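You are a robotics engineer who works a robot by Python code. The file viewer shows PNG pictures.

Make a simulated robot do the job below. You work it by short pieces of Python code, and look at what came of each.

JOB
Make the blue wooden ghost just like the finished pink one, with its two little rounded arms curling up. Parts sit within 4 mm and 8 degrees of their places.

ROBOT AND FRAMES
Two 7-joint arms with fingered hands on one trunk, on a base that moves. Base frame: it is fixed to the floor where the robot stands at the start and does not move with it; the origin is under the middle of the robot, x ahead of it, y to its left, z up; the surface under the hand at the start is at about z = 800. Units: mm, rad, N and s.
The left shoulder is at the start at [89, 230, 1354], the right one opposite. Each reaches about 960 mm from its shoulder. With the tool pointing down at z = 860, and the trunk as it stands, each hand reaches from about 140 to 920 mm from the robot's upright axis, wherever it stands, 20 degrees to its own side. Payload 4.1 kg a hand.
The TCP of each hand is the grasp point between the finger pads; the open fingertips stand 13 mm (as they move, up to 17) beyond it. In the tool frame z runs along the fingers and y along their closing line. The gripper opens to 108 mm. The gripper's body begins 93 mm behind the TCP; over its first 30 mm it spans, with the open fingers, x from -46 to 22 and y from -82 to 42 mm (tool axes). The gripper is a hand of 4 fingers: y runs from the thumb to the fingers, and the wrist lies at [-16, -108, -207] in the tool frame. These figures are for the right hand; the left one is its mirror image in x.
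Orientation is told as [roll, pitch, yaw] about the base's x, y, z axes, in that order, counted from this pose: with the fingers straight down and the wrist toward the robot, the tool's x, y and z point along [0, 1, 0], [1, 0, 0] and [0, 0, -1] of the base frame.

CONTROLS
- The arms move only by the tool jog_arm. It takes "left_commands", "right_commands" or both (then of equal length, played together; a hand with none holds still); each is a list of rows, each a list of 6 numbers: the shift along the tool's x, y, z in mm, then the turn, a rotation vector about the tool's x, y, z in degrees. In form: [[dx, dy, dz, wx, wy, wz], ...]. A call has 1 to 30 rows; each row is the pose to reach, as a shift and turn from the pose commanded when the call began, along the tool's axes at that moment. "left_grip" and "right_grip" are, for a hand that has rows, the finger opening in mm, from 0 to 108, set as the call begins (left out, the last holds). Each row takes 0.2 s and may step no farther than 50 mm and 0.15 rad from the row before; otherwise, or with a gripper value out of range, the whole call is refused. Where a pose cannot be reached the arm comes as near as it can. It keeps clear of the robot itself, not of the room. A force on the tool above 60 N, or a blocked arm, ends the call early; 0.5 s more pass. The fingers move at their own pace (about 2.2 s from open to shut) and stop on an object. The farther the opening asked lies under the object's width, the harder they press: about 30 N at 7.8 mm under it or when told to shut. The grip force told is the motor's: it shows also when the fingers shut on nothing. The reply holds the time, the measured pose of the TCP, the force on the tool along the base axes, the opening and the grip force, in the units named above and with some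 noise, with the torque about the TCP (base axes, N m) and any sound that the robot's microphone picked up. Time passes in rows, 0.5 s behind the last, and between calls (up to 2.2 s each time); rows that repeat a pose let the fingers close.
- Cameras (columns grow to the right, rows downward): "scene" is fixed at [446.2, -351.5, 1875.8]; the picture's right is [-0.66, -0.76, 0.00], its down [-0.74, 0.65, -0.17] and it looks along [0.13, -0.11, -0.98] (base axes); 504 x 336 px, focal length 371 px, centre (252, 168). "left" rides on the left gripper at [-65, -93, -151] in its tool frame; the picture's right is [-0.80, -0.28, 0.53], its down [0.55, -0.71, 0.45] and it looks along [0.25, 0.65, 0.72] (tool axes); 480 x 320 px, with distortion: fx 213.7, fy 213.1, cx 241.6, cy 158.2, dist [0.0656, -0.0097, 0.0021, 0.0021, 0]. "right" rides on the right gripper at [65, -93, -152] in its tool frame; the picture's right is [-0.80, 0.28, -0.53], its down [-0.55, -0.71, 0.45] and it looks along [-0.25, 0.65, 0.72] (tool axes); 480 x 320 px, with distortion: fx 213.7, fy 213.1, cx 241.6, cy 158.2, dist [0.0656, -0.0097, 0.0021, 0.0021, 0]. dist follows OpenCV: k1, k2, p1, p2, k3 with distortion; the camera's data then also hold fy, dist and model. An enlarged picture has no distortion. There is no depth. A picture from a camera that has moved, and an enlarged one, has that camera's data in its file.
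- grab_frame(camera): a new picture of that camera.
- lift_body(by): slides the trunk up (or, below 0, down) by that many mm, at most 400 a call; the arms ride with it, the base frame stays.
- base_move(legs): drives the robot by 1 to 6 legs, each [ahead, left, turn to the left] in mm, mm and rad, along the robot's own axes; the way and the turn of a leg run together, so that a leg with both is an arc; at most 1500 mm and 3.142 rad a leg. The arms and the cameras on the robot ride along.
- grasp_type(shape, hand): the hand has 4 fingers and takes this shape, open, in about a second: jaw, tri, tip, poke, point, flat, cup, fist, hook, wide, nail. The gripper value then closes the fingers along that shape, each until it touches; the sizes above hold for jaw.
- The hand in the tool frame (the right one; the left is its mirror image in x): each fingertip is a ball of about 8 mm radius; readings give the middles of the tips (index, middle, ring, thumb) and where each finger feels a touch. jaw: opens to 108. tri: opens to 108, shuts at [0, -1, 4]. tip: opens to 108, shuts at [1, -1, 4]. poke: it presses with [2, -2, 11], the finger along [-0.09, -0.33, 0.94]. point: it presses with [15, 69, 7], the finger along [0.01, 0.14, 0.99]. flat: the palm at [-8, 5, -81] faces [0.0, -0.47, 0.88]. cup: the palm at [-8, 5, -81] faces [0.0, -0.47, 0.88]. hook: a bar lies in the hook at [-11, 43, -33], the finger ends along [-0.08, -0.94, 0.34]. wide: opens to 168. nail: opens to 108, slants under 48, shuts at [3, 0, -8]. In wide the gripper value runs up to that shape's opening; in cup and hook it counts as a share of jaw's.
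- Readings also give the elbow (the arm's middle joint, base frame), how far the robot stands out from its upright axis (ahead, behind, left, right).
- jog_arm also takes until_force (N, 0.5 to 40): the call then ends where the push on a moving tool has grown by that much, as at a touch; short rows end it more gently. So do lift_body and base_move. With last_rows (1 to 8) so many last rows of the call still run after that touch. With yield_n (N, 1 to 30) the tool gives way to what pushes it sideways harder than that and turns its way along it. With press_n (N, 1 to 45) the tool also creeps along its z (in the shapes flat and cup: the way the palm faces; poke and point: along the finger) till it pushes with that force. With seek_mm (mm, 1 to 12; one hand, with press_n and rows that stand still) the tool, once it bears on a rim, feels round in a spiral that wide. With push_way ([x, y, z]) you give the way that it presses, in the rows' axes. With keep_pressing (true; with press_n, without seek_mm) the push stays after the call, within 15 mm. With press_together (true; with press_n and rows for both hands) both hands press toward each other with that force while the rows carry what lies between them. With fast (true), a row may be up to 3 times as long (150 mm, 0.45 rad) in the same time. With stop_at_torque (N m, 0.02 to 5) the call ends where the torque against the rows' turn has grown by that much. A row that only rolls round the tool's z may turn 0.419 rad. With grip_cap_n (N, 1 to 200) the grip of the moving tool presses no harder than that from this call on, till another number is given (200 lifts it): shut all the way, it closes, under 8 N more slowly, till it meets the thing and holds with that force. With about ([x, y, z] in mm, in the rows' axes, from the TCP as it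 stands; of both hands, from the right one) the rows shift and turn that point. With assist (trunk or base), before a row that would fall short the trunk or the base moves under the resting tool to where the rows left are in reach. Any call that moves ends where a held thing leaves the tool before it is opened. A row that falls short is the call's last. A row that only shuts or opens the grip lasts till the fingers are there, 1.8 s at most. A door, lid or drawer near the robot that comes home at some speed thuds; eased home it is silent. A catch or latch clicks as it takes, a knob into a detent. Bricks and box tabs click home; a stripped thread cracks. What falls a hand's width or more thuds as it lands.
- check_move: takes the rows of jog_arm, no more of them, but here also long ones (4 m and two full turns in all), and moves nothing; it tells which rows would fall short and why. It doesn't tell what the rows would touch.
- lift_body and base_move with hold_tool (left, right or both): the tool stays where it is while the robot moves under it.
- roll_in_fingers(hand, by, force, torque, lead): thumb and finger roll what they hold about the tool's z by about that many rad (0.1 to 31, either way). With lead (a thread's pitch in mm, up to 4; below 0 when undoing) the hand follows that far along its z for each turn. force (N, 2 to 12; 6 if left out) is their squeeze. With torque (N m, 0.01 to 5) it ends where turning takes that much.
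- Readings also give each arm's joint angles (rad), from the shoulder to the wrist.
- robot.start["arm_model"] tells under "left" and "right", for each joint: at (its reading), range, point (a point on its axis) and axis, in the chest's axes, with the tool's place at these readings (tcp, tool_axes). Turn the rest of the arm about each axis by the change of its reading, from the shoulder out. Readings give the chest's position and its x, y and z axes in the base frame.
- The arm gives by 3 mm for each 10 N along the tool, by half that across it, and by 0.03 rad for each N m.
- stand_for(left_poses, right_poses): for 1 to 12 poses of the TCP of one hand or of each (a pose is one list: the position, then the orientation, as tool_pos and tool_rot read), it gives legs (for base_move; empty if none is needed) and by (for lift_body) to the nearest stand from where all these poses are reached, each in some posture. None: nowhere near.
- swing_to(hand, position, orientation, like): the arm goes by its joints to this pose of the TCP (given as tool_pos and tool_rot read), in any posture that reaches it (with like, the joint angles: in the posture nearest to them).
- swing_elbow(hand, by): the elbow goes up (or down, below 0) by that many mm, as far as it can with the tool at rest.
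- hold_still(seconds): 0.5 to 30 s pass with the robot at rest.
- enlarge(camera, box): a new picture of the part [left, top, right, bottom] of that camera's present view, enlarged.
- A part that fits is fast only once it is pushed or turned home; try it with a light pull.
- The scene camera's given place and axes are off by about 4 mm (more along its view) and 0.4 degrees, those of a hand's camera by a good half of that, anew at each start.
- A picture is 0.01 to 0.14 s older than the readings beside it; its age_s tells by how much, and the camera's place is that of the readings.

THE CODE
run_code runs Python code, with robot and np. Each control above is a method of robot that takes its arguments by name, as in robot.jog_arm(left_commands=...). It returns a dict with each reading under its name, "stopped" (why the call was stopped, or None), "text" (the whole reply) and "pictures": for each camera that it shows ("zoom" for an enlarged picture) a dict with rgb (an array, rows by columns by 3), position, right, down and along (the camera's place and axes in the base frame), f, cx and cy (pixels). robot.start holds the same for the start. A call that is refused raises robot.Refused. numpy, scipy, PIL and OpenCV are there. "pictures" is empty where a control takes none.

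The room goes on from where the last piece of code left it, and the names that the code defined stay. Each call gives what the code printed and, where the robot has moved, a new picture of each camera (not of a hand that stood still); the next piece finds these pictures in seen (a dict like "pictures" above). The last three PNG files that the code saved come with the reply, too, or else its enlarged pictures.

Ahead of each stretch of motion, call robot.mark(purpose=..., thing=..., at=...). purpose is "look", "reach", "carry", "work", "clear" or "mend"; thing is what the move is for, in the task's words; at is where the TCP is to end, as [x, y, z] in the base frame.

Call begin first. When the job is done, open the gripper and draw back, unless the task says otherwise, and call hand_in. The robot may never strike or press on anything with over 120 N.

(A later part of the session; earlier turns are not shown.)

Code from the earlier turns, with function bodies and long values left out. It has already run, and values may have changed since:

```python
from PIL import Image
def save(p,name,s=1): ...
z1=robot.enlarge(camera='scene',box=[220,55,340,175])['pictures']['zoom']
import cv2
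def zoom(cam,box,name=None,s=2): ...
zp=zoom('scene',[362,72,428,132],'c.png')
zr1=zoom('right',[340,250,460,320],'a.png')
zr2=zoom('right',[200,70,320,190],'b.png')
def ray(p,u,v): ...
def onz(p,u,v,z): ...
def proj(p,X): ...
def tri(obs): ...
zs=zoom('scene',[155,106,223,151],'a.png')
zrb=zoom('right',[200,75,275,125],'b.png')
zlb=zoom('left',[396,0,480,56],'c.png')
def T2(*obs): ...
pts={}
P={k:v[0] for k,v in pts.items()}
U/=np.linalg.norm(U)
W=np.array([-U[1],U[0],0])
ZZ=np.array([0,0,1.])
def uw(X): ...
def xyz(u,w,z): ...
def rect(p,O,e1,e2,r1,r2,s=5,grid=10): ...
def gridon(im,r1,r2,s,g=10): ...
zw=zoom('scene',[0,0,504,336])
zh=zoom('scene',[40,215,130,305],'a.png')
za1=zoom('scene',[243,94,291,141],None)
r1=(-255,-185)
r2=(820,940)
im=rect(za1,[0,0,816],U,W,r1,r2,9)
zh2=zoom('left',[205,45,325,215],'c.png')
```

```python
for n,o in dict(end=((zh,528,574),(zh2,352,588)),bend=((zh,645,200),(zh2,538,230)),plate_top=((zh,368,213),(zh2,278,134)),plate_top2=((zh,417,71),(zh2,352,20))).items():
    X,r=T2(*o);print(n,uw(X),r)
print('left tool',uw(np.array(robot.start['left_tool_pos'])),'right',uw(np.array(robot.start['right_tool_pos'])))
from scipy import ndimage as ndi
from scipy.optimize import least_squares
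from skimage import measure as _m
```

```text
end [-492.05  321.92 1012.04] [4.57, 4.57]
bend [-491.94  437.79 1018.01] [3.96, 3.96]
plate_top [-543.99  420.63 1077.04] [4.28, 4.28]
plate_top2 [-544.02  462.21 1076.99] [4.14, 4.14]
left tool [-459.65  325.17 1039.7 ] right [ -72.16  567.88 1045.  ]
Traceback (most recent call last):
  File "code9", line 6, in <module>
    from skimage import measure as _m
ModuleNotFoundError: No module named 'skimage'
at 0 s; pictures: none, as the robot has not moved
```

```python
from scipy import ndimage as ndi
from scipy.optimize import least_squares
from scipy.spatial.transform import Rotation as Rot, Slerp
R0=np.array([[0,1,0],[1,0,0],[0,0,-1.]]).T
def Rrpy(rpy): return Rot.from_euler('xyz',rpy).as_matrix()@R0
def rpy_of(R): return Rot.from_matrix(R@R0.T).as_euler('xyz')
HW=np.arctan2(W[1],W[0]);print('heading W',HW,np.degrees(HW))
def Rdown(psi): return Rrpy([0,0,HW+np.radians(psi)])
AM=robot.start['arm_model']
def fk(hand,q,full=False):
    m=AM[hand];R=np.eye(3);t=np.zeros(3);pts=[];axs=[]
    for i in range(7):
        a=np.array(m['axis'][i]);a=a/np.linalg.norm(a);p=np.array(m['point'][i])
        pts.append(R@p+t);axs.append(R@a)
        th=q[i]-m['at'][i];K=np.array([[0,-a[2],a[1]],[a[2],0,-a[0]],[-a[1],a[0],0]])
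        Ri=np.eye(3)+np.sin(th)*K+(1-np.cos(th))*K@K
        t=t+R@(p-Ri@p);R=R@Ri
    P=R@np.array(m['tcp'])+t;Rt=R@np.array(m['tool_axes']).T
    return (P,Rt,np.array(pts),np.array(axs)) if full else (P,Rt)
def chest(u,w,hd,z=1323):
    return xyz(u,w,z),Rot.from_euler('z',HW+np.radians(hd)).as_matrix()
def ik(hand,ch,P,R,q0,it=60,center=0.0):
    c,Rc=ch;Pl=Rc.T@(P-c);Rl=Rc.T@R;rg=np.array(AM[hand]['range']);q=np.array(q0,float)
    lo=rg[:,0]+0.03;hi=rg[:,1]-0.03
    for k in range(it):
        p,r,pts,ax=fk(hand,q,True)
        e=np.r_[(Pl-p)/300,Rot.from_matrix(Rl@r.T).as_rotvec()]
        if np.linalg.norm(e)<1e-3 and center==0: break
        J=np.r_[np.cross(ax,p-pts).T/300,ax.T]
        free=np.ones(7,bool)
        for _ in range(3):
            Jf=J*free;Ji=Jf.T@np.linalg.inv(Jf@Jf.T+2e-3*np.eye(6));dq=Ji@e
            if center and k<it-8:
                g=-((q-(lo+hi)/2)/((hi-lo)/2))**5*free;dq+=center*(np.eye(7)-np.linalg.pinv(Jf)@Jf)@g
            bad=((q+dq<lo)|(q+dq>hi))&free
            if not bad.any():break
            free&=~bad
        dq*=min(1,0.3/(np.abs(dq).max()+1e-9));q=np.clip(q+dq,lo,hi)
    p,r,pts,ax=fk(hand,q,True)
    err=np.linalg.norm(np.r_[(Pl-p)/300,Rot.from_matrix(Rl@r.T).as_rotvec()])
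    return q,err,uw(pts@Rc.T+c)
st=robot.start
print(fk('right',st['right_joint angles']))
for ch in (chest(-100,240,0),chest(-100,230,20)):
  for sgn in (1,-1):
    q=np.array(st['right_joint angles'])
    for psi in np.arange(45,45+sgn*200,sgn*15):
        q,e,pp=ik('right',ch,xyz(-220,915,815),Rdown(psi),q,40,0.15)
        if psi%30==15:print(psi,round(e,3),q,'elb',pp[3].round(),'wr',pp[5].round())
  print()
```

```text
heading W -0.9675298518823866 -55.43537706577842
(array([ 376.01, -422.88, -273.4 ]), array([[-0.  ,  1.  ,  0.01],
       [ 1.  ,  0.  , -0.  ],
       [-0.  ,  0.01, -1.  ]]))
45 0.0 [ 1.06  0.21 -1.53  1.12  0.74 -0.59  0.72] elb [ 124.  657. 1142.] wr [-132.  850. 1022.]
75 0.0 [ 1.09  0.14 -1.31  0.92  1.46 -0.67 -0.49] elb [  96.  660. 1150.] wr [-111.  903. 1022.]
105 0.084 [ 1.09 -0.01 -0.95  0.61  1.54 -1.1  -1.3 ] elb [  42.  650. 1151.] wr [-113.  931. 1026.]
135 0.206 [ 1.18  0.01 -1.17  0.61  1.77 -1.25 -1.72] elb [  39.  663. 1179.] wr [-126.  936. 1048.]
165 0.317 [ 1.32  0.01 -1.57  0.61  2.11 -1.31 -2.17] elb [  25.  675. 1216.] wr [-141.  932. 1061.]
195 0.641 [ 1.3   0.01 -1.53  0.61  1.9  -1.31 -2.17] elb [  27.  673. 1210.] wr [-139.  937. 1066.]
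225 1.085 [ 1.29  0.01 -1.58  0.61  1.74 -1.31 -2.17] elb [  28.  672. 1205.] wr [-136.  938. 1062.]
45 0.0 [ 1.06  0.21 -1.53  1.12  0.74 -0.59  0.72] elb [ 124.  657. 1142.] wr [-132.  850. 1022.]
15 0.0 [ 0.92  0.09 -1.32  1.08  0.32 -0.97  1.2 ] elb [  94.  622. 1093.] wr [-176.  815. 1022.]
-15 0.0 [ 0.95 -0.06 -1.32  0.9   0.27 -1.25  1.65] elb [  35.  612. 1098.] wr [-232.  806. 1022.]
-45 0.0 [ 1.18 -0.3  -1.74  0.44  0.89 -1.3   2.08] elb [ -65.  600. 1153.] wr [-285.  827. 1022.]
-75 0.133 [ 1.26 -0.3  -1.79  0.44  1.19 -1.47  2.47] elb [ -70.  608. 1173.] wr [-283.  842. 1039.]
-105 0.245 [ 1.35 -0.3  -1.94  0.44  1.65 -1.53  2.87] elb [ -77.  616. 1197.] wr [-276.  858. 1054.]
-135 0.466 [ 1.58 -0.3  -2.54  0.44  2.83 -1.47  2.87] elb [ -85.  633. 1256.] wr [-229.  897. 1097.]

45 0.0 [ 0.85  0.66 -1.37  1.46  0.5  -0.69  0.95] elb [ 158.  711. 1134.] wr [-132.  850. 1022.]
75 0.0 [ 0.97  0.69 -1.44  1.38  1.23 -0.48 -0.01] elb [ 147.  734. 1175.] wr [-111.  903. 1022.]
105 0.0 [ 0.91  0.52 -1.03  1.08  1.65 -0.97 -1.06] elb [  99.  721. 1140.] wr [-120.  959. 1022.]
135 0.007 [ 1.1   0.21 -0.81  0.36  1.61 -1.42 -1.86] elb [ -39.  713. 1172.] wr [-154. 1001. 1023.]
165 0.105 [ 1.11  0.2  -0.95  0.47  1.59 -1.6  -2.18] elb [ -42.  712. 1173.] wr [-192.  991. 1038.]
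195 0.366 [ 1.18  0.2  -1.31  0.47  1.76 -1.55 -2.31] elb [ -56.  714. 1188.] wr [-216.  982. 1045.]
225 0.795 [ 1.24  0.2  -1.27  0.47  1.73 -1.83 -2.31] elb [ -64.  719. 1209.] wr [-232.  993. 1086.]
45 0.0 [ 0.85  0.66 -1.37  1.46  0.5  -0.69  0.95] elb [ 158.  711. 1134.] wr [-132.  850. 1022.]
15 0.0 [ 0.7   0.49 -1.12  1.44  0.23 -1.12  1.31] elb [ 126.  670. 1073.] wr [-176.  815. 1022.]
-15 0.0 [ 0.67  0.29 -0.97  1.29  0.07 -1.46  1.61] elb [  62.  641. 1044.] wr [-232.  806. 1022.]
-45 0.0 [ 0.7   0.04 -0.71  0.99 -0.12 -1.67  1.87] elb [ -26.  613. 1043.] wr [-285.  827. 1022.]
-75 0.0 [ 0.91 -0.14 -0.44  0.5  -0.16 -1.72  2.24] elb [-112.  619. 1102.] wr [-320.  871. 1022.]
-105 0.058 [ 1.22 -0.05 -1.76  0.3   1.56 -1.64  2.81] elb [-132.  658. 1172.] wr [-316.  912. 1031.]
-135 0.228 [ 1.29 -0.04 -2.51  0.17  2.65 -1.61  2.9 ] elb [-122.  671. 1181.] wr [-254.  955. 1048.]
at 0 s; pictures: none, as the robot has not moved
```

```python
a=onz(zp,140/2,410/2,823);b=onz(zp,495/2,637/2,823);c=onz(zp,265/2,215/2,823)
print(uw(a),uw(b),uw(c),np.linalg.norm(a-b),np.linalg.norm(a-c))
e1=(b-a)/np.linalg.norm(b-a);nrm=np.cross(e1,ZZ);print(uw(e1),uw(nrm))
cen=(a+b)/2-nrm*40;print(uw(cen))
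r1=(-90,90);r2=(-10,230)
ims=[]
for off in (6,18):
    im=rect(zp,cen+nrm*off,e1,ZZ,r1,r2,3.5);ims.append(gridon(im,r1,r2,3.5))
Image.fromarray(np.hstack(ims)).save('a.png')
```

```text
[ 58.31 976.1  823.  ] [160.76 938.38 823.  ] [  79.74 1037.73  823.  ] 109.17706996659606 65.25559442962128
[ 0.94 -0.35  0.  ] [-0.35 -0.94  0.  ]
[123.35 994.77 823.  ]
at 0 s; pictures: a.png
```

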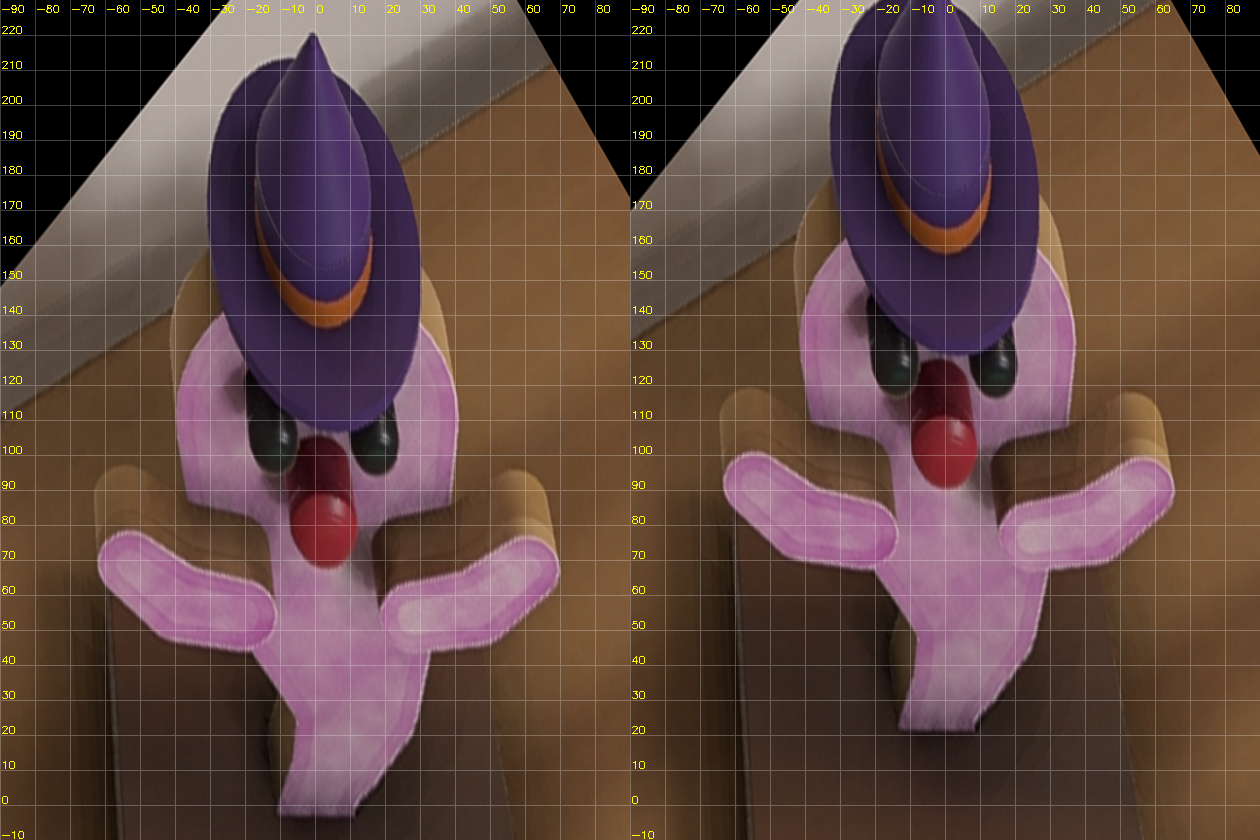

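```python
Rfin=np.array([-ZZ,-U,W]).T
def margin(hand,q):
    rg=np.array(AM[hand]['range']);return np.minimum(q-rg[:,0],rg[:,1]-q).min()
def track(hand,ch,q,poses,n=6,center=0.15):
    out=[]
    P,R=fk(hand,q);P=ch[1]@P+ch[0];R=ch[1]@R
    for (P2,R2) in poses:
        rv=Rot.from_matrix(R2@R.T).as_rotvec();worst=0
        for s in np.linspace(0,1,n+1)[1:]:
            q,e,pp=ik(hand,ch,P+(P2-P)*s,Rot.from_rotvec(rv*s).as_matrix()@R,q,16 if s<1 else 30,center);worst=max(worst,e)
        P,R=P2,R2;out.append((q.copy(),e,worst,pp))
    return out
import time,itertools
q0=np.array(st['right_joint angles'])
for (u,w,hd,z) in [(-100,270,20,1323),(-100,270,20,1220),(-50,270,30,1220),(-100,270,35,1220),(-150,270,30,1220),(0,270,40,1220),(-100,270,35,1150),(-50,270,45,1270)]:
    ch=chest(u,w,hd,z)
    o=track('right',ch,q0,[(xyz(-233,920,815),Rdown(80)),(xyz(-233,920,815),Rdown(167)),(xyz(-233,920,815),Rdown(80)),(xyz(-146,916,828),Rdown(6)),(xyz(-125,875,815),Rdown(-94))],3)
    print((u,w,hd,z))
    for i in (1,3,4):
        q,e,wo,pp=o[i];print('   ',round(e,3),q,round(margin('right',q),2),'elb',pp[3].round())
```

```text
(-100, 270, 20, 1323)
    0.056 [ 1.17  0.08 -0.96  0.25  1.6  -1.63 -2.29] 0.21 elb [ -91.  732. 1183.]
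    1.09 [ 1.23  0.1  -1.95  0.15  2.78 -1.14 -0.06] 0.09 elb [ -83.  735. 1178.]
    1.277 [ 1.04  0.1  -1.95  0.15  2.78 -1.14  1.98] 0.09 elb [ -54.  711. 1116.]
(-100, 270, 20, 1220)
    0.0 [ 1.22  0.37 -1.16  0.82  1.9  -1.65 -1.94] 0.36 elb [  -2.  786. 1119.]
    0.0 [ 0.68  0.73 -1.04  1.94  0.31 -1.5   1.45] 0.51 elb [ 209.  722. 1010.]
    0.474 [ 0.52  0.16 -0.53  1.34 -0.07 -1.93  2.4 ] 0.08 elb [ 50. 630. 904.]
(-50, 270, 30, 1220)
    0.0 [ 1.14  0.56 -1.12  0.98  1.92 -1.58 -1.83] 0.43 elb [  30.  818. 1116.]
    0.0 [ 0.61  0.82 -0.99  1.99  0.31 -1.56  1.55] 0.45 elb [ 217.  760. 1014.]
    1.03 [ 0.74  0.4  -0.64  0.92  0.51 -1.56  1.85] 0.45 elb [ 59. 747. 980.]
(-100, 270, 35, 1220)
    0.0 [ 1.01  0.83 -1.09  1.28  1.96 -1.52 -1.77] 0.49 elb [  46.  841. 1120.]
    0.0 [ 0.4   1.   -0.85  2.13  0.29 -1.51  1.57] 0.39 elb [ 216.  754. 1029.]
    1.333 [ 0.18  0.7  -0.47  1.73  0.17 -1.51  1.57] 0.5 elb [192. 671. 930.]
(-150, 270, 30, 1220)
    0.0 [ 1.03  0.81 -1.12  1.29  1.96 -1.54 -1.81] 0.46 elb [  35.  828. 1123.]
    0.0 [ 0.41  1.02 -0.86  2.13  0.3  -1.45  1.51] 0.38 elb [ 211.  726. 1034.]
    0.521 [ 0.21  0.5  -0.43  1.78  0.12 -1.92  2.48] 0.09 elb [112. 626. 893.]
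(0, 270, 40, 1220)
    0.0 [ 1.05  0.72 -1.05  1.09  1.93 -1.54 -1.75] 0.47 elb [  49.  843. 1113.]
    0.0 [ 0.52  0.9  -0.91  2.03  0.31 -1.61  1.64] 0.4 elb [ 220.  793. 1019.]
    0.808 [ 0.14  0.25 -0.26  1.6  -0.26 -1.61  2.43] 0.4 elb [147. 596. 857.]
(-100, 270, 35, 1150)
    0.62 [-1.03  2.5   0.41  1.81 -0.19  0.81  0.6 ] 0.07 elb [ 154.  768. 1344.]
    0.224 [-1.03  2.5   0.37  2.26  0.5  -0.74  2.41] 0.07 elb [ 155.  768. 1343.]
    0.614 [-1.03  2.5   0.63  1.99  2.03 -1.15  2.66] 0.07 elb [ 148.  767. 1348.]
(-50, 270, 45, 1270)
    0.772 [-1.06  2.44  0.27  1.93 -0.11  0.51  0.53] 0.09 elb [ 137.  809. 1451.]
    0.864 [-1.06  2.44  0.32  1.96  1.38  0.03  1.5 ] 0.09 elb [ 136.  808. 1452.]
    1.201 [-1.06  2.44 -0.17  2.13  1.3   0.03  2.65] 0.09 elb [ 150.  808. 1447.]
at 0 s; pictures: none, as the robot has not moved
```

```python
rng=np.random.default_rng(0)
def sols(hand,ch,P,R,n=25):
    rg=np.array(AM[hand]['range']);out=[]
    for i in range(n):
        q,e,pp=ik(hand,ch,P,R,rng.uniform(rg[:,0],rg[:,1]),50)
        if e<3e-3: out.append((q,pp))
    out.sort(key=lambda s:-margin(hand,s[0]))
    return out
Pp=xyz(-125,872,815);Pf=xyz(-425,790,945)
for (u,w,hd,z) in [(-100,270,20,1220),(-100,270,0,1220)]:
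    ch=chest(u,w,hd,z)
    for hand in ('right','left'):
        for nm,(P_,R_) in dict(pick=(Pp,Rdown(-94)),fin=(Pf,Rfin)).items():
            print((u,w,hd,z),hand,nm)
            for q,pp in sols(hand,ch,P_,R_)[:5]: print('    ',q,round(margin(hand,q),2),'sh',pp[1].round(),'elb',pp[3].round(),'wr',pp[5].round())
```

```text
(-100, 270, 20, 1220) right pick
     [ 1.67  0.44 -2.32  1.25 -1.15  1.32 -0.27] 0.25 sh [  86.  431. 1244.] elb [ -24.  798. 1271.] wr [-234.  863. 1022.]
(-100, 270, 20, 1220) right fin
     [ 0.62  0.11 -1.27  1.57 -0.94 -1.13 -0.03] 0.51 sh [  94.  424. 1225.] elb [  9. 632. 913.] wr [-317.  583.  961.]
     [ 0.45  0.02 -1.09  1.55 -1.07 -0.95 -0.17] 0.42 sh [  96.  422. 1223.] elb [  6. 572. 881.] wr [-317.  583.  961.]
     [ 0.17 -0.18 -0.64  1.86  2.42  0.65  2.15] 0.22 sh [  98.  416. 1221.] elb [-14. 464. 857.] wr [-317.  583.  961.]
     [ 0.73  0.18 -1.13  1.88  2.45  1.26  2.82] 0.18 sh [  93.  426. 1226.] elb [ 12. 675. 945.] wr [-317.  583.  961.]
     [ 0.17 -0.22 -0.79  1.52 -1.27 -0.59 -0.4 ] 0.18 sh [  98.  416. 1221.] elb [-29. 450. 861.] wr [-317.  583.  961.]
(-100, 270, 20, 1220) left pick
     [ 1.4   0.13 -1.84  0.79 -0.56  0.87  1.6 ] 0.53 sh [-352.  271. 1237.] elb [-410.  639. 1142.] wr [-232.  896. 1022.]
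     [ 1.35  0.12 -1.7   0.76 -0.73  0.92  1.65] 0.52 sh [-352.  271. 1236.] elb [-412.  634. 1126.] wr [-232.  896. 1022.]
     [ 1.32  0.12 -1.62  0.75 -0.84  0.96  1.68] 0.52 sh [-352.  271. 1236.] elb [-412.  631. 1117.] wr [-232.  895. 1022.]
     [ 1.29  0.11 -1.55  0.73 -0.92  0.99  1.7 ] 0.51 sh [-353.  270. 1235.] elb [-411.  629. 1109.] wr [-232.  896. 1022.]
     [ 1.07  0.06 -0.98  1.16  1.43 -1.24 -0.93] 0.46 sh [-353.  268. 1231.] elb [-406.  600. 1044.] wr [-232.  896. 1022.]
(-100, 270, 20, 1220) left fin
     [-0.03  0.1  -0.41  2.17  2.16  0.89 -0.71] 0.35 sh [-350.  249. 1220.] elb [-380.  259.  837.] wr [-317.  583.  929.]
     [ 1.76  0.03 -2.53  1.87 -2.49  1.89  1.47] 0.04 sh [-350.  272. 1245.] elb [-353.  656. 1253.] wr [-317.  583.  929.]
     [ 0.08  0.22 -0.68  1.81 -1.26 -1.04  2.97] 0.04 sh [-350.  251. 1220.] elb [-428.  281.  845.] wr [-317.  583.  929.]
(-100, 270, 0, 1220) right pick
(-100, 270, 0, 1220) right fin
     [ 0.32 -0.31 -0.89  1.61  2.44  0.6   2.25] 0.1 sh [ 136.  343. 1222.] elb [ -8. 458. 885.] wr [-317.  583.  961.]
(-100, 270, 0, 1220) left pick
     [ 1.18  0.68 -1.41  1.62  1.71 -0.76 -0.66] 0.89 sh [-338.  356. 1233.] elb [-488.  697. 1137.] wr [-232.  896. 1022.]
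     [ 1.17  0.68 -1.4   1.62  1.7  -0.77 -0.65] 0.89 sh [-338.  356. 1233.] elb [-488.  695. 1134.] wr [-232.  896. 1022.]
     [ 1.29  0.66 -1.76  1.26 -0.76  0.65  1.81] 0.8 sh [-337.  357. 1235.] elb [-470.  710. 1165.] wr [-232.  896. 1022.]
     [ 0.68  0.25 -0.33  1.2  -2.07  1.52  1.95] 0.48 sh [-340.  350. 1225.] elb [-395.  615.  952.] wr [-232.  896. 1022.]
     [ 0.62  0.03  0.04  1.25 -2.43  1.75  1.79] 0.26 sh [-341.  349. 1224.] elb [-326.  590.  925.] wr [-232.  896. 1022.]
(-100, 270, 0, 1220) left fin
     [-0.28  0.13 -0.12  2.36  2.15  0.9  -0.67] 0.15 sh [-342.  330. 1221.] elb [-385.  257.  846.] wr [-317.  583.  929.]
     [-0.22  0.33 -0.25  2.37  2.13  1.11 -0.55] 0.14 sh [-342.  331. 1221.] elb [-455.  277.  857.] wr [-317.  583.  929.]
     [-0.16  0.47 -0.36  2.37  2.13  1.27 -0.46] 0.14 sh [-342.  332. 1220.] elb [-504.  301.  873.] wr [-317.  583.  929.]
     [-0.26  0.09 -0.24  1.99 -1.39 -0.85  2.92] 0.08 sh [-342.  331. 1221.] elb [-367.  266.  843.] wr [-317.  583.  929.]
at 0 s; pictures: none, as the robot has not moved
```

```python
zbase=zoom('scene',[190,255,320,336],'a.png')
for (u,w,hd,z) in [(120,275,55.4,1240),(60,275,45,1240)]:
    ch=chest(u,w,hd,z)
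    for nm,(P_,R_) in dict(far=(xyz(-233,920,815),Rdown(167)),arm2place=(xyz(-98,912,828),Rdown(-14)),pick=(Pp,Rdown(-94)),fin=(Pf,Rfin),hat=(xyz(-425,790,1040),Rdown(70))).items():
        print((u,w,hd,z),nm)
        for q,pp in sols('right',ch,P_,R_,30)[:4]: print('    ',q,round(margin('right',q),2),'elb',pp[3].round())
```

```text
(120, 275, 55.4, 1240) far
     [ 1.01  0.81 -1.06  0.95  2.   -1.45 -1.76] 0.56 elb [  50.  857. 1136.]
     [ 1.2   0.79 -2.01  0.63 -0.3   1.33  0.83] 0.56 elb [  23.  855. 1168.]
     [ 1.02  0.76 -1.33  0.52 -0.91  1.49  0.96] 0.48 elb [  35.  846. 1122.]
     [ 1.    0.74 -1.21  0.5  -1.01  1.52  0.97] 0.47 elb [  35.  843. 1115.]
(120, 275, 55.4, 1240) arm2place
     [ 0.8   1.17 -1.38  2.05  0.64 -1.64  2.43] 0.36 elb [ 201.  887. 1154.]
     [ 0.68  1.11 -0.9   1.8  -2.51  1.7  -1.17] 0.31 elb [ 205.  878. 1125.]
     [ 0.6   1.09 -1.09  2.03  0.54 -1.76  2.28] 0.25 elb [ 220.  867. 1099.]
     [ 0.4  -0.26  0.47  1.76 -0.85 -1.5   0.72] 0.14 elb [ 11. 520. 904.]
(120, 275, 55.4, 1240) pick
     [ 1.31  0.88 -1.87  1.2  -1.35  1.56 -0.03] 0.45 elb [  33.  868. 1220.]
     [ 1.42  0.85 -2.11  1.2  -1.18  1.43 -0.07] 0.45 elb [  10.  860. 1248.]
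     [ 1.45  0.83 -2.17  1.21 -1.14  1.41 -0.08] 0.4 elb [   4.  857. 1254.]
     [ 1.14  0.93 -1.54  1.62  1.64 -1.72 -2.75] 0.25 elb [  68.  876. 1186.]
(120, 275, 55.4, 1240) fin
     [ 0.66  0.21 -0.96  1.26 -0.94 -1.27  0.1 ] 0.62 elb [  2. 679. 953.]
     [ 0.8   0.32 -1.22  1.3  -0.72 -1.43  0.24] 0.58 elb [-15. 722. 995.]
     [ 0.5   0.   -0.58  1.22 -1.26 -1.   -0.04] 0.41 elb [ 12. 598. 915.]
     [ 1.38  0.37 -2.12  1.45  0.05 -1.7   0.88] 0.31 elb [-113.  749. 1174.]
(120, 275, 55.4, 1240) hat
     [ 1.66  0.87 -1.68  1.34 -1.67  0.78 -2.45] 0.56 elb [  -8.  840. 1343.]
     [ 1.97  0.74 -2.29  1.35 -1.19  0.41 -2.53] 0.27 elb [ -40.  784. 1429.]
     [ 2.05  0.72 -2.43  1.73  1.03 -0.32  1.65] 0.14 elb [ -41.  770. 1450.]
     [ 0.98  0.49 -0.31  1.41 -2.49  1.53 -2.88] 0.12 elb [ -22.  799. 1093.]
(60, 275, 45, 1240) far
     [ 1.18  0.7  -1.37  0.92  2.19 -1.39 -1.85] 0.62 elb [  31.  849. 1163.]
     [ 1.23  0.66 -1.96  0.59 -0.4   1.38  0.83] 0.56 elb [  19.  844. 1160.]
     [ 1.19  0.65 -1.8   0.56 -0.55  1.42  0.87] 0.53 elb [  23.  842. 1148.]
     [ 1.08  0.62 -1.32  0.49 -0.99  1.53  0.93] 0.46 elb [  27.  833. 1118.]
(60, 275, 45, 1240) arm2place
     [ 1.53  0.95 -2.1   1.75 -2.15  1.19 -0.72] 0.47 elb [  83.  874. 1297.]
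     [ 0.77  1.02 -0.98  1.82 -2.54  1.68 -1.23] 0.32 elb [ 211.  858. 1119.]
     [ 0.28 -0.1   0.08  1.78 -0.65 -1.65  0.85] 0.3 elb [ 56. 555. 882.]
     [ 0.26  0.01 -0.03  1.8  -0.55 -1.72  0.96] 0.28 elb [ 87. 580. 879.]
(60, 275, 45, 1240) pick
     [ 1.53  0.69 -2.25  1.22 -1.12  1.36 -0.12] 0.31 elb [  -6.  846. 1263.]
     [ 1.55  0.67 -2.3   1.23 -1.07  1.33 -0.13] 0.26 elb [ -13.  843. 1269.]
     [ 1.18  0.79 -1.55  1.21 -1.62  1.75 -0.05] 0.26 elb [  61.  862. 1173.]
     [ 1.16  0.82 -1.53  1.64  1.58 -1.77 -2.78] 0.22 elb [  75.  865. 1172.]
(60, 275, 45, 1240) fin
     [ 0.56  0.07 -0.9   1.3  -1.09 -1.13  0.  ] 0.47 elb [ 10. 635. 924.]
     [ 0.53  0.04 -0.85  1.3  -1.13 -1.09 -0.02] 0.44 elb [ 11. 622. 919.]
     [ 0.45 -0.06 -0.69  1.28 -1.28 -0.95 -0.08] 0.34 elb [ 11. 580. 906.]
     [ 0.4  -0.08 -0.51  1.67  2.11  0.92  2.56] 0.33 elb [ 21. 570. 899.]
(60, 275, 45, 1240) hat
     [ 1.7   0.75 -1.67  1.38 -1.66  0.76 -2.46] 0.54 elb [  -8.  834. 1347.]
     [ 1.89  0.73 -2.05  1.78  1.08 -0.57  1.39] 0.52 elb [ -15.  812. 1403.]
     [ 1.02  0.44 -0.71  1.71  0.7  -1.52  0.65] 0.48 elb [ -15.  798. 1090.]
     [ 0.98  0.35 -0.62  1.7   0.62 -1.59  0.57] 0.42 elb [ -27.  777. 1068.]
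at 0 s; pictures: a.png
```

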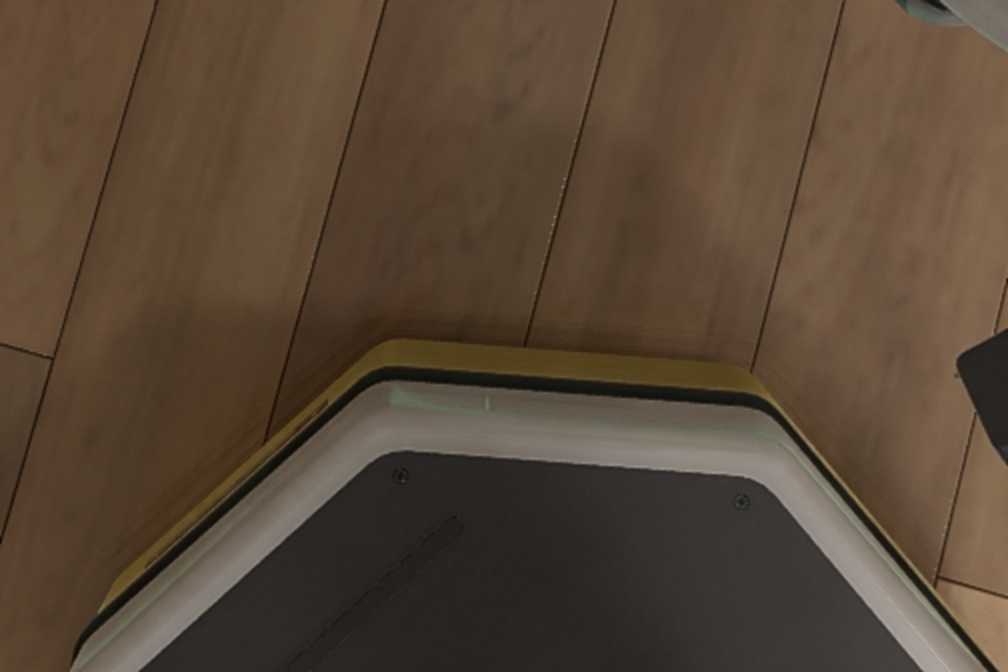

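```python
for z in (60,120,200,300):
    print(z,[onz(zbase,u/2,v/2,z)[:2].round() for u,v in [(390,339),(748,367),(112,583),(930,580)]], [onz(zbase,u/2,v/2,z)[:2].round() for u,v in [(380,378),(765,407)]])
zf=zoom('scene',[160,180,290,250],'a.png')
zf2=zoom('right',[90,130,240,320],'b.png')
print(robot.check_move(left_commands=[[0,0,-30,0,0,0]]))
```

```text
60 [array([ 273., -129.]), array([ 119., -281.]), array([276.,  88.]), array([ -43., -282.])] [array([ 260., -109.]), array([  95., -273.])]
120 [array([ 279., -136.]), array([ 130., -283.]), array([282.,  73.]), array([ -26., -284.])] [array([ 266., -117.]), array([ 107., -276.])]
200 [array([ 287., -146.]), array([ 144., -287.]), array([289.,  54.]), array([  -5., -287.])] [array([ 274., -128.]), array([ 122., -280.])]
300 [array([ 296., -158.]), array([ 162., -290.]), array([299.,  30.]), array([  22., -291.])] [array([ 285., -141.]), array([ 142., -284.])]
{'stopped': None, 'text': 'every row is in reach\nleft fingertips at the last pose, as now bent (base frame): [[622.0, -15.0, 1066.0], [622.0, 4.0, 1066.0], [623.0, 22.0, 1070.0], [500.0, 1.0, 1068.0]]', 'every row is in reach': '', 'left fingertips at the last pose, as now bent (base frame)': [[622.0, -15.0, 1066.0], [622.0, 4.0, 1066.0], [623.0, 22.0, 1070.0], [500.0, 1.0, 1068.0]], 'pictures': {}}
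at 0 s; pictures: scene, a.png, b.png
```

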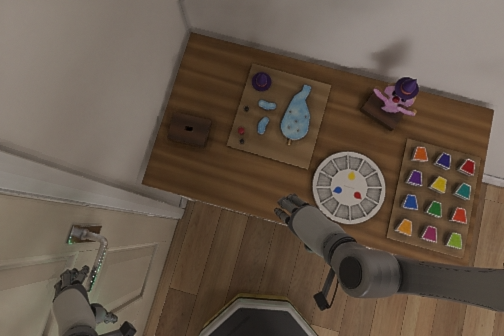

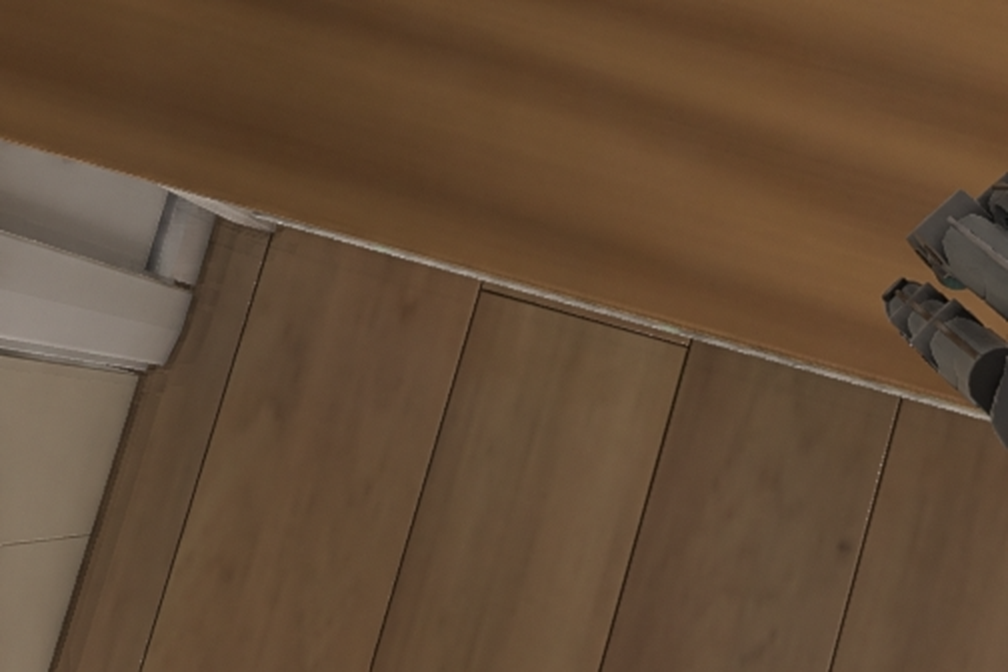

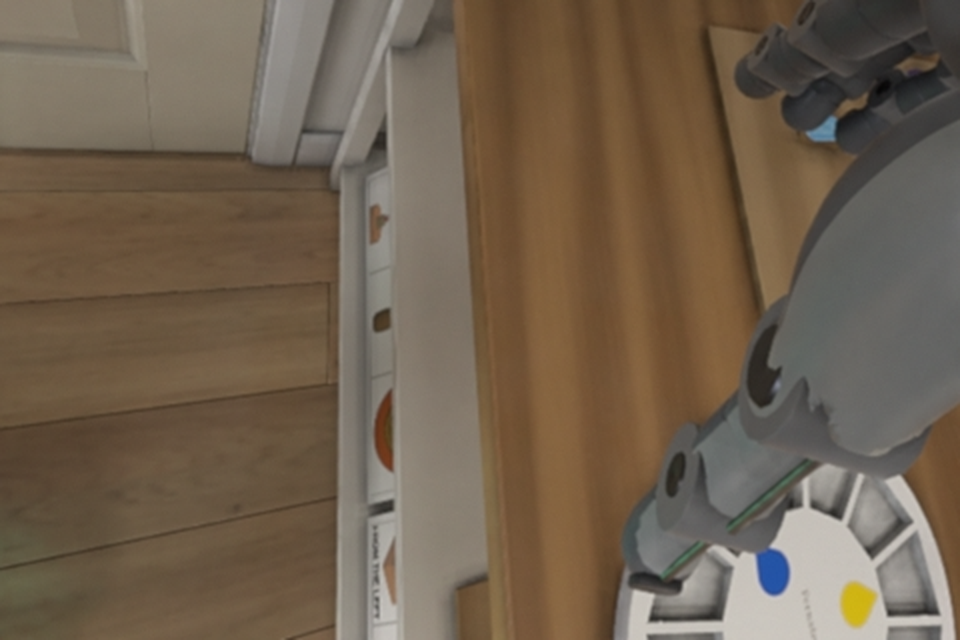

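```python
SC={}
for n,b in dict(head=[262,100,330,150],tail=[275,78,335,118],small=[225,100,290,150],hat=[238,62,288,98],arms=[243,94,291,141],pink=[362,72,428,132],pink2=[366,84,422,122],stand=[155,106,223,151]).items():
    SC[n]=zoom('scene',b)
last=dict(robot.start)
LOG=[]
def upd(r,show=('right',),quiet=False):
    for k,v in r.items():
        if k!='pictures': last[k]=v
    LOG.append({k:v for k,v in r.items() if k!='pictures'})
    if quiet: return r
    print('t',r.get('t'),'stopped:',r.get('stopped'))
    for h in show:
        if h+'_tool_pos' in r:
            rp=np.array(r[h+'_tool_rot'])
            print(' ',h,'uwz',uw(np.array(r[h+'_tool_pos'])),'rp',np.degrees(rp[:2]),'psi %.1f'%((np.degrees(rp[2]-HW)+180)%360-180),'F',uw(np.array(r[h+'_wrist_force'])),'M',uw(np.array(r[h+'_moment'])),'w',r[h+'_gripper_width'],'gf',r[h+'_grasp_force'])
            print('   q',np.array(r[h+'_joint angles']),'elb',uw(np.array(r[h+'_elbow'])).round())
    extra={k:v for k,v in r.items() if k not in robot.start}
    if extra: print('  extra',extra)
    return r
def pose(h): return np.array(last[h+'_tool_pos'],float),Rrpy(last[h+'_tool_rot'])
def rows_from(h,poses,base=None):
    P,R=base if base is not None else pose(h)
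    return [list(map(float,np.r_[R.T@(p-P),np.degrees(Rot.from_matrix(R.T@r).as_rotvec())])) for p,r in poses]
robot.mark(purpose='clear',thing='door handle',at=[563,-7,1070])
upd(robot.jog_arm(left_commands=[[0,0,-12,0,0,0],[0,0,-30,0,0,0]]),('left',))
th=HW+np.radians(45)-last['robot x, y, heading'][2]
d=xyz(60,270,0)[:2]-np.array(last['robot x, y, heading'][:2])
V=np.array([[np.sin(th),-(1-np.cos(th))],[1-np.cos(th),np.sin(th)]])/th
al=np.linalg.solve(V,d);print(d,al,th)
Pr=np.r_[xyz(60,270,0)[:2]+Rot.from_euler('z',th).apply([376,-426,0])[:2],1045]
robot.mark(purpose='reach',thing='blue ghost parts',at=list(map(float,Pr)))
r=upd(robot.base_move(legs=[[float(al[0]),float(al[1]),float(th)]]),('right','left'))
print(r['text'])
```

```text
t 0.9 stopped: None
  left uwz [-454.57  325.68 1071.1 ] rp [0.29 0.11] psi 55.4 F [ 0.25  0.19 -0.7 ] M [-0.03 -0.01 -0.03] w 107.3 gf 0.1
   q [ 2.09  0.52 -2.28  2.2   0.79 -0.9   2.47] elb [-485.   48. 1538.]
  extra {"left joints allow a turn about the tool's z of": [6.283, -1.745], 'the left forearm leant on something, up to 24 N': ''}
[  98.77 -255.58] [ 122.02 -245.77] -0.18413168848493833
t 3.7 stopped: stopped in leg 1: the robot was blocked (no touch is felt); the commanded pose is now the measured one
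  right uwz [ -68.12  567.04 1045.3 ] rp [0.29 0.11] psi 55.4 F [-1.17 -0.29 -0.8 ] M [ 0.05 -0.05  0.  ] w 107.8 gf 0.0
   q [-0.2   2.19 -0.76  2.45 -0.3  -0.46  2.22] elb [ 236.  529. 1522.]
  left uwz [-453.09  327.82 1068.4 ] rp [0.17 0.  ] psi 55.3 F [ 0.68 -0.59  0.1 ] M [ 0.01  0.15 -0.02] w 107.3 gf 0.1
   q [ 2.09  0.52 -2.28  2.2   0.78 -0.91  2.47] elb [-487.   53. 1534.]
  extra {'the left forearm leant on something, up to 44 N': '', 'hardest press of base, trunk or arm so far': '31 N', 'stops so far': 1, 'stopped in leg 1': 'the robot was blocked (no touch is felt); the commanded pose is now the measured one'}
t: 3.7
left_tool_pos: [559.1, -12.9, 1068.4]
left_tool_rot: [0.003, 0.0, -0.003]
left_wrist_force: [-0.9, 0.1, 0.1]
left_moment: [0.08, -0.13, -0.02]
left_gripper_width: 107.3
left_grasp_force: 0.1
left_shape: jaw
left_fingertips: [[-9.0, 61.1, 4.1], [10.2, 61.3, 3.8], [28.4, 62.0, -0.1], [6.9, -60.6, 2.5]]
left_joint angles: [2.091, 0.515, -2.281, 2.203, 0.784, -0.909, 2.471]
left_elbow: [431.3, 232.6, 1534.2]
right_tool_pos: [377.8, -428.3, 1045.3]
right_tool_rot: [0.005, 0.002, -0.001]
right_wrist_force: [0.8, 0.9, -0.8]
right_moment: [-0.07, 0.01, 0.0]
right_gripper_width: 107.8
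right_grasp_force: 0.0
right_shape: jaw
right_fingertips: [[9.9, 61.4, 3.9], [-9.8, 61.8, 4.2], [-27.6, 61.5, -0.3], [-7.5, -60.7, 1.5]]
right_joint angles: [-0.197, 2.185, -0.764, 2.45, -0.298, -0.463, 2.224]
right_elbow: [106.1, -569.8, 1521.9]
the left forearm leant on something, up to 44 N
trunk travel left (down, up): [-831.0, 109.0]
robot x, y, heading: [3.1, -0.4, 0.0]
stands out: [640.0, 289.0, 305.0, 654.0]
chest position: [0.7, -8.2, 1323.7]
chest axes: [[1.0, -0.0021, -0.0008], [0.0021, 1.0, 0.0055], [0.0008, -0.0055, 1.0]]
hardest press of base, trunk or arm so far: 31 N
stops so far: 1
stopped in leg 1: the robot was blocked (no touch is felt); the commanded pose is now the measured one
at 4 s; hardest press of base, trunk or arm so far: 31 N; pictures: scene, right, left, 031_zoom.png, 032_zoom.png, 033_zoom.png
```

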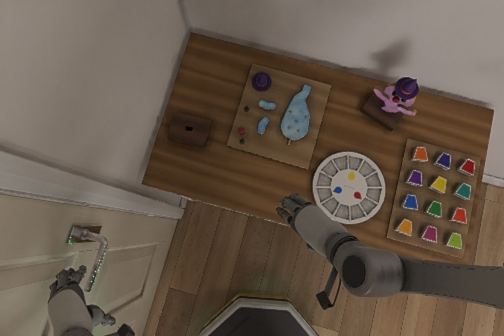

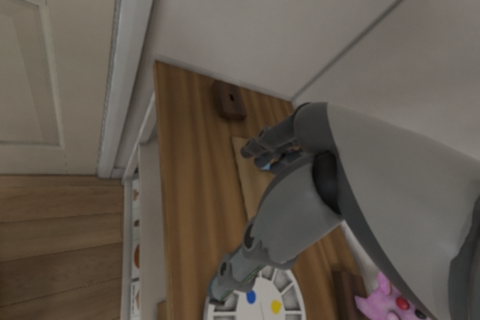

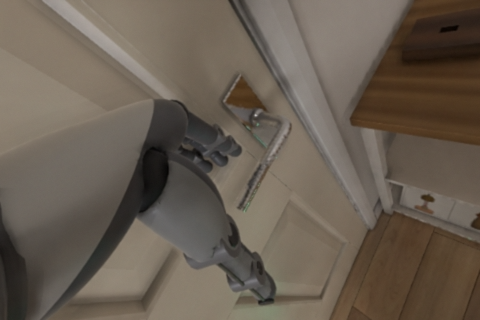

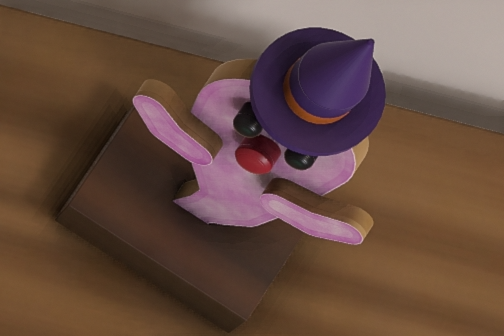

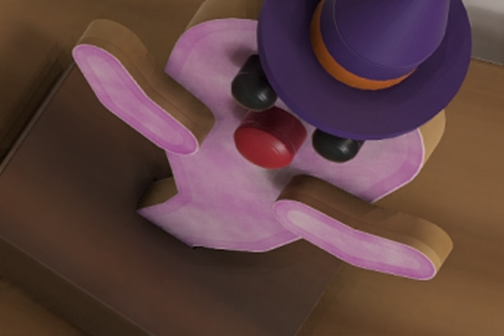

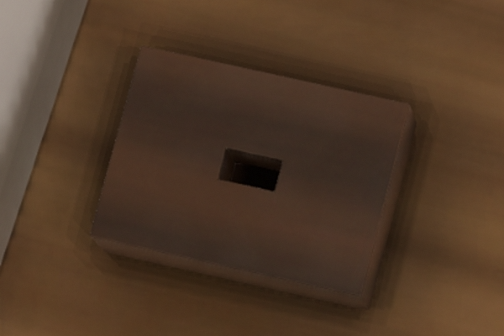

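```python
robot.mark(purpose='mend',thing='left forearm at the door',at=list(map(float,pose('left')[0]+U*60)))
d1=U[:2]*62
r=upd(robot.base_move(legs=[[float(d1[0]),float(d1[1]),0.0]]),('right','left'))
print(r['robot x, y, heading'],r['chest position'],r['chest axes'])
```

```text
t 6.5 stopped: stopped in leg 1: the robot was blocked (no touch is felt); the commanded pose is now the measured one
  right uwz [ -67.09  570.82 1046.9 ] rp [0.4  0.17] psi 55.1 F [ 0.49 -0.34 -0.5 ] M [ 0.    0.04 -0.01] w 107.8 gf 0.1
   q [-0.19  2.19 -0.77  2.45 -0.3  -0.46  2.23] elb [ 238.  530. 1523.]
  left uwz [-451.21  333.2  1066.9 ] rp [0.46 0.  ] psi 55.1 F [ 1.23  0.37 -0.1 ] M [-0.07  0.09  0.04] w 107.3 gf 0.0
   q [ 2.09  0.51 -2.28  2.2   0.79 -0.91  2.47] elb [-485.   56. 1536.]
  extra {'the left forearm leant on something, up to 24 N': '', 'hardest press of base, trunk or arm so far': '31 N', 'stops so far': 2, 'stopped in leg 1': 'the robot was blocked (no touch is felt); the commanded pose is now the measured one'}
[-0.8, -1.0, -0.006] [3.0, -12.0, 1324.4] [[1.0, -0.004, -0.0025], [0.004, 1.0, 0.0065], [0.0024, -0.0065, 1.0]]
at 6 s; hardest press of base, trunk or arm so far: 31 N; pictures: scene, left
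```

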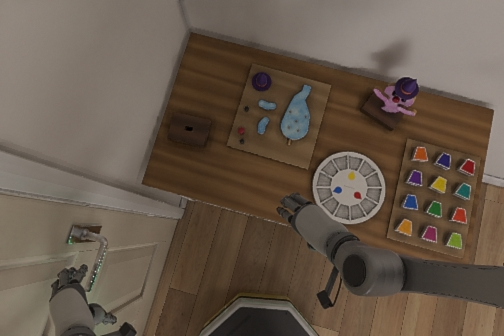

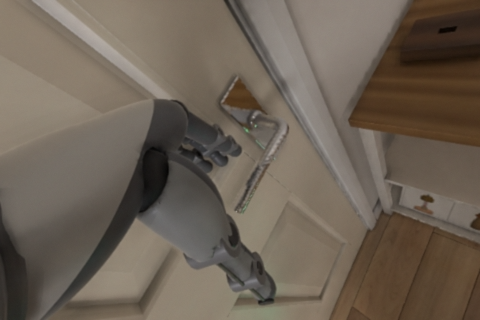

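```python
robot.mark(purpose='mend',thing='left forearm at the door',at=list(map(float,pose('left')[0])))
r=upd(robot.swing_elbow(hand='left',by=25),('left',))
print(r['text'])
```

```text
t 7.4 stopped: None
  left uwz [-452.32  327.53 1067.  ] rp [0.11 0.11] psi 55.2 F [-0.85  0.71 -0.3 ] M [0.01 0.02 0.03] w 107.3 gf 0.0
   q [ 2.2   0.43 -2.4   2.19  0.74 -0.78  2.61] elb [-449.   78. 1565.]
  extra {'the left forearm leant on something, up to 20 N': '', 'hardest press of base, trunk or arm so far': '31 N', 'stops so far': 2}
t: 7.4
left_tool_pos: [558.3, -13.1, 1067.0]
left_tool_rot: [0.002, 0.002, -0.004]
left_wrist_force: [1.1, -0.1, -0.3]
left_moment: [0.0, -0.02, 0.03]
left_gripper_width: 107.3
left_grasp_force: 0.0
left_shape: jaw
left_fingertips: [[-9.0, 61.1, 4.1], [10.5, 61.5, 3.9], [28.4, 62.0, -0.1], [6.9, -60.6, 2.5]]
left_joint angles: [2.199, 0.428, -2.403, 2.194, 0.742, -0.784, 2.611]
left_elbow: [413.9, 189.9, 1564.7]
right_tool_pos: [377.8, -428.5, 1049.1]
right_tool_rot: [0.004, 0.001, -0.002]
right_wrist_force: [-0.4, -0.1, 1.0]
right_moment: [0.02, -0.02, 0.0]
right_gripper_width: 107.8
right_grasp_force: 0.1
right_shape: jaw
right_fingertips: [[9.9, 61.4, 3.9], [-9.8, 61.8, 4.2], [-27.6, 61.5, -0.3], [-7.5, -60.7, 1.5]]
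right_joint angles: [-0.187, 2.185, -0.777, 2.45, -0.307, -0.457, 2.231]
right_elbow: [104.5, -571.0, 1522.4]
the left forearm leant on something, up to 20 N
trunk travel left (down, up): [-831.0, 109.0]
robot x, y, heading: [-0.7, -1.4, -0.006]
stands out: [640.0, 289.0, 299.0, 649.0]
chest position: [4.4, -6.7, 1323.6]
chest axes: [[1.0, -0.0042, -0.0023], [0.0042, 1.0, 0.0025], [0.0023, -0.0025, 1.0]]
hardest press of base, trunk or arm so far: 31 N
stops so far: 2
at 7 s; hardest press of base, trunk or arm so far: 31 N; pictures: scene, left
```

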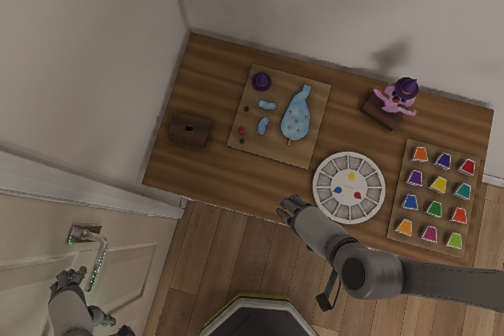

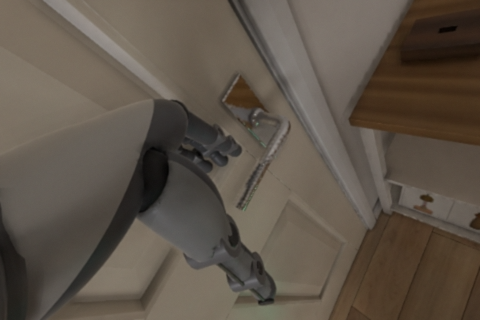

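```python
x0,y0,h0=last['robot x, y, heading']
th=HW+np.radians(45)-h0
d=Rot.from_euler('z',-h0).apply(xyz(65,270,0)-[x0,y0,0])[:2]
V=np.array([[np.sin(th),-(1-np.cos(th))],[1-np.cos(th),np.sin(th)]])/th
al=np.linalg.solve(V,d);print(d,al,th)
robot.mark(purpose='reach',thing='blue ghost parts',at=list(map(float,Pr)))
r=upd(robot.base_move(legs=[[float(al[0]),float(al[1]),float(th)]]),('right','left'))
print(r['robot x, y, heading'],uw(np.array(r['chest position'])),r['chest axes'])
```

```text
[ 101.9  -257.21] [ 124.29 -247.57] -0.17613168848493832
t 9.9 stopped: None
  right uwz [  96.13  851.46 1047.8 ] rp [0.4  0.29] psi 45.4 F [ 0.12 -1.06  0.4 ] M [-0.02  0.03  0.05] w 107.8 gf 0.1
   q [-0.18  2.19 -0.78  2.45 -0.31 -0.46  2.23] elb [ 392.  759. 1522.]
  left uwz [-322.85  680.96 1067.3 ] rp [0.4  0.23] psi 45.3 F [-1.1   0.52 -0.4 ] M [-0.04  0.01 -0.01] w 107.3 gf 0.2
   q [ 2.2   0.43 -2.4   2.19  0.74 -0.78  2.61] elb [-361.  433. 1562.]
  extra {'hardest press of base, trunk or arm so far': '31 N', 'stops so far': 2}
[101.8, -265.9, -0.178] [  67.78  286.28 1323.5 ] [[0.9847, -0.1742, -0.0034], [0.1742, 0.9847, 0.0034], [0.0027, -0.004, 1.0]]
at 10 s; hardest press of base, trunk or arm so far: 31 N; pictures: scene, right, left
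```

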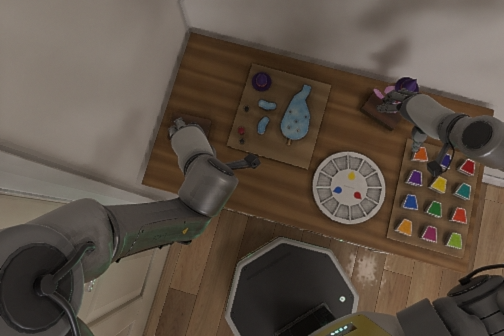

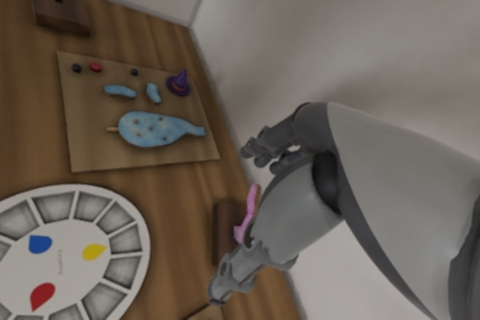

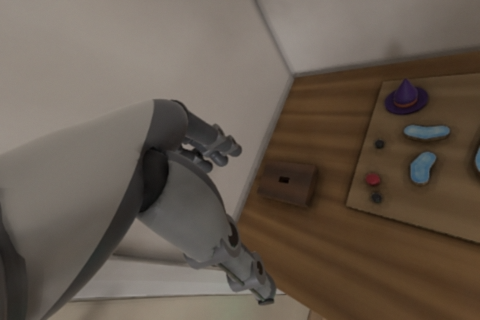

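```python
VIEWS=[]
def shot(cam,box,name=None,s=2):
    z=robot.enlarge(camera=cam,box=[float(b) for b in box])['pictures']['zoom']
    z=dict(z);z['cam']=cam
    if cam!='scene': z['tool']=pose(cam)
    if name: save(z,name,s)
    return z
R1a=shot('right',[100,92,220,172],'a.png')
R1b=shot('right',[62,48,182,128],'b.png')
L1a=shot('left',[352,100,480,210],'c.png')
R1c=shot('right',[140,55,230,115])
L1b=shot('left',[370,65,460,125])
L1c=shot('left',[245,150,335,215])
R1d=shot('right',[20,0,110,60])
R1w=shot('right',[40,30,250,185])
for z in (R1a,R1b,L1a): print(z['f'],z['position'])
```

```text
855.3 [ 324.5 -673.9 1200.2]
862.9 [ 324.5 -673.9 1200.2]
633.7 [ 549.5 -425.5 1218.6]
at 10 s; hardest press of base, trunk or arm so far: 31 N; pictures: a.png, b.png, c.png
```

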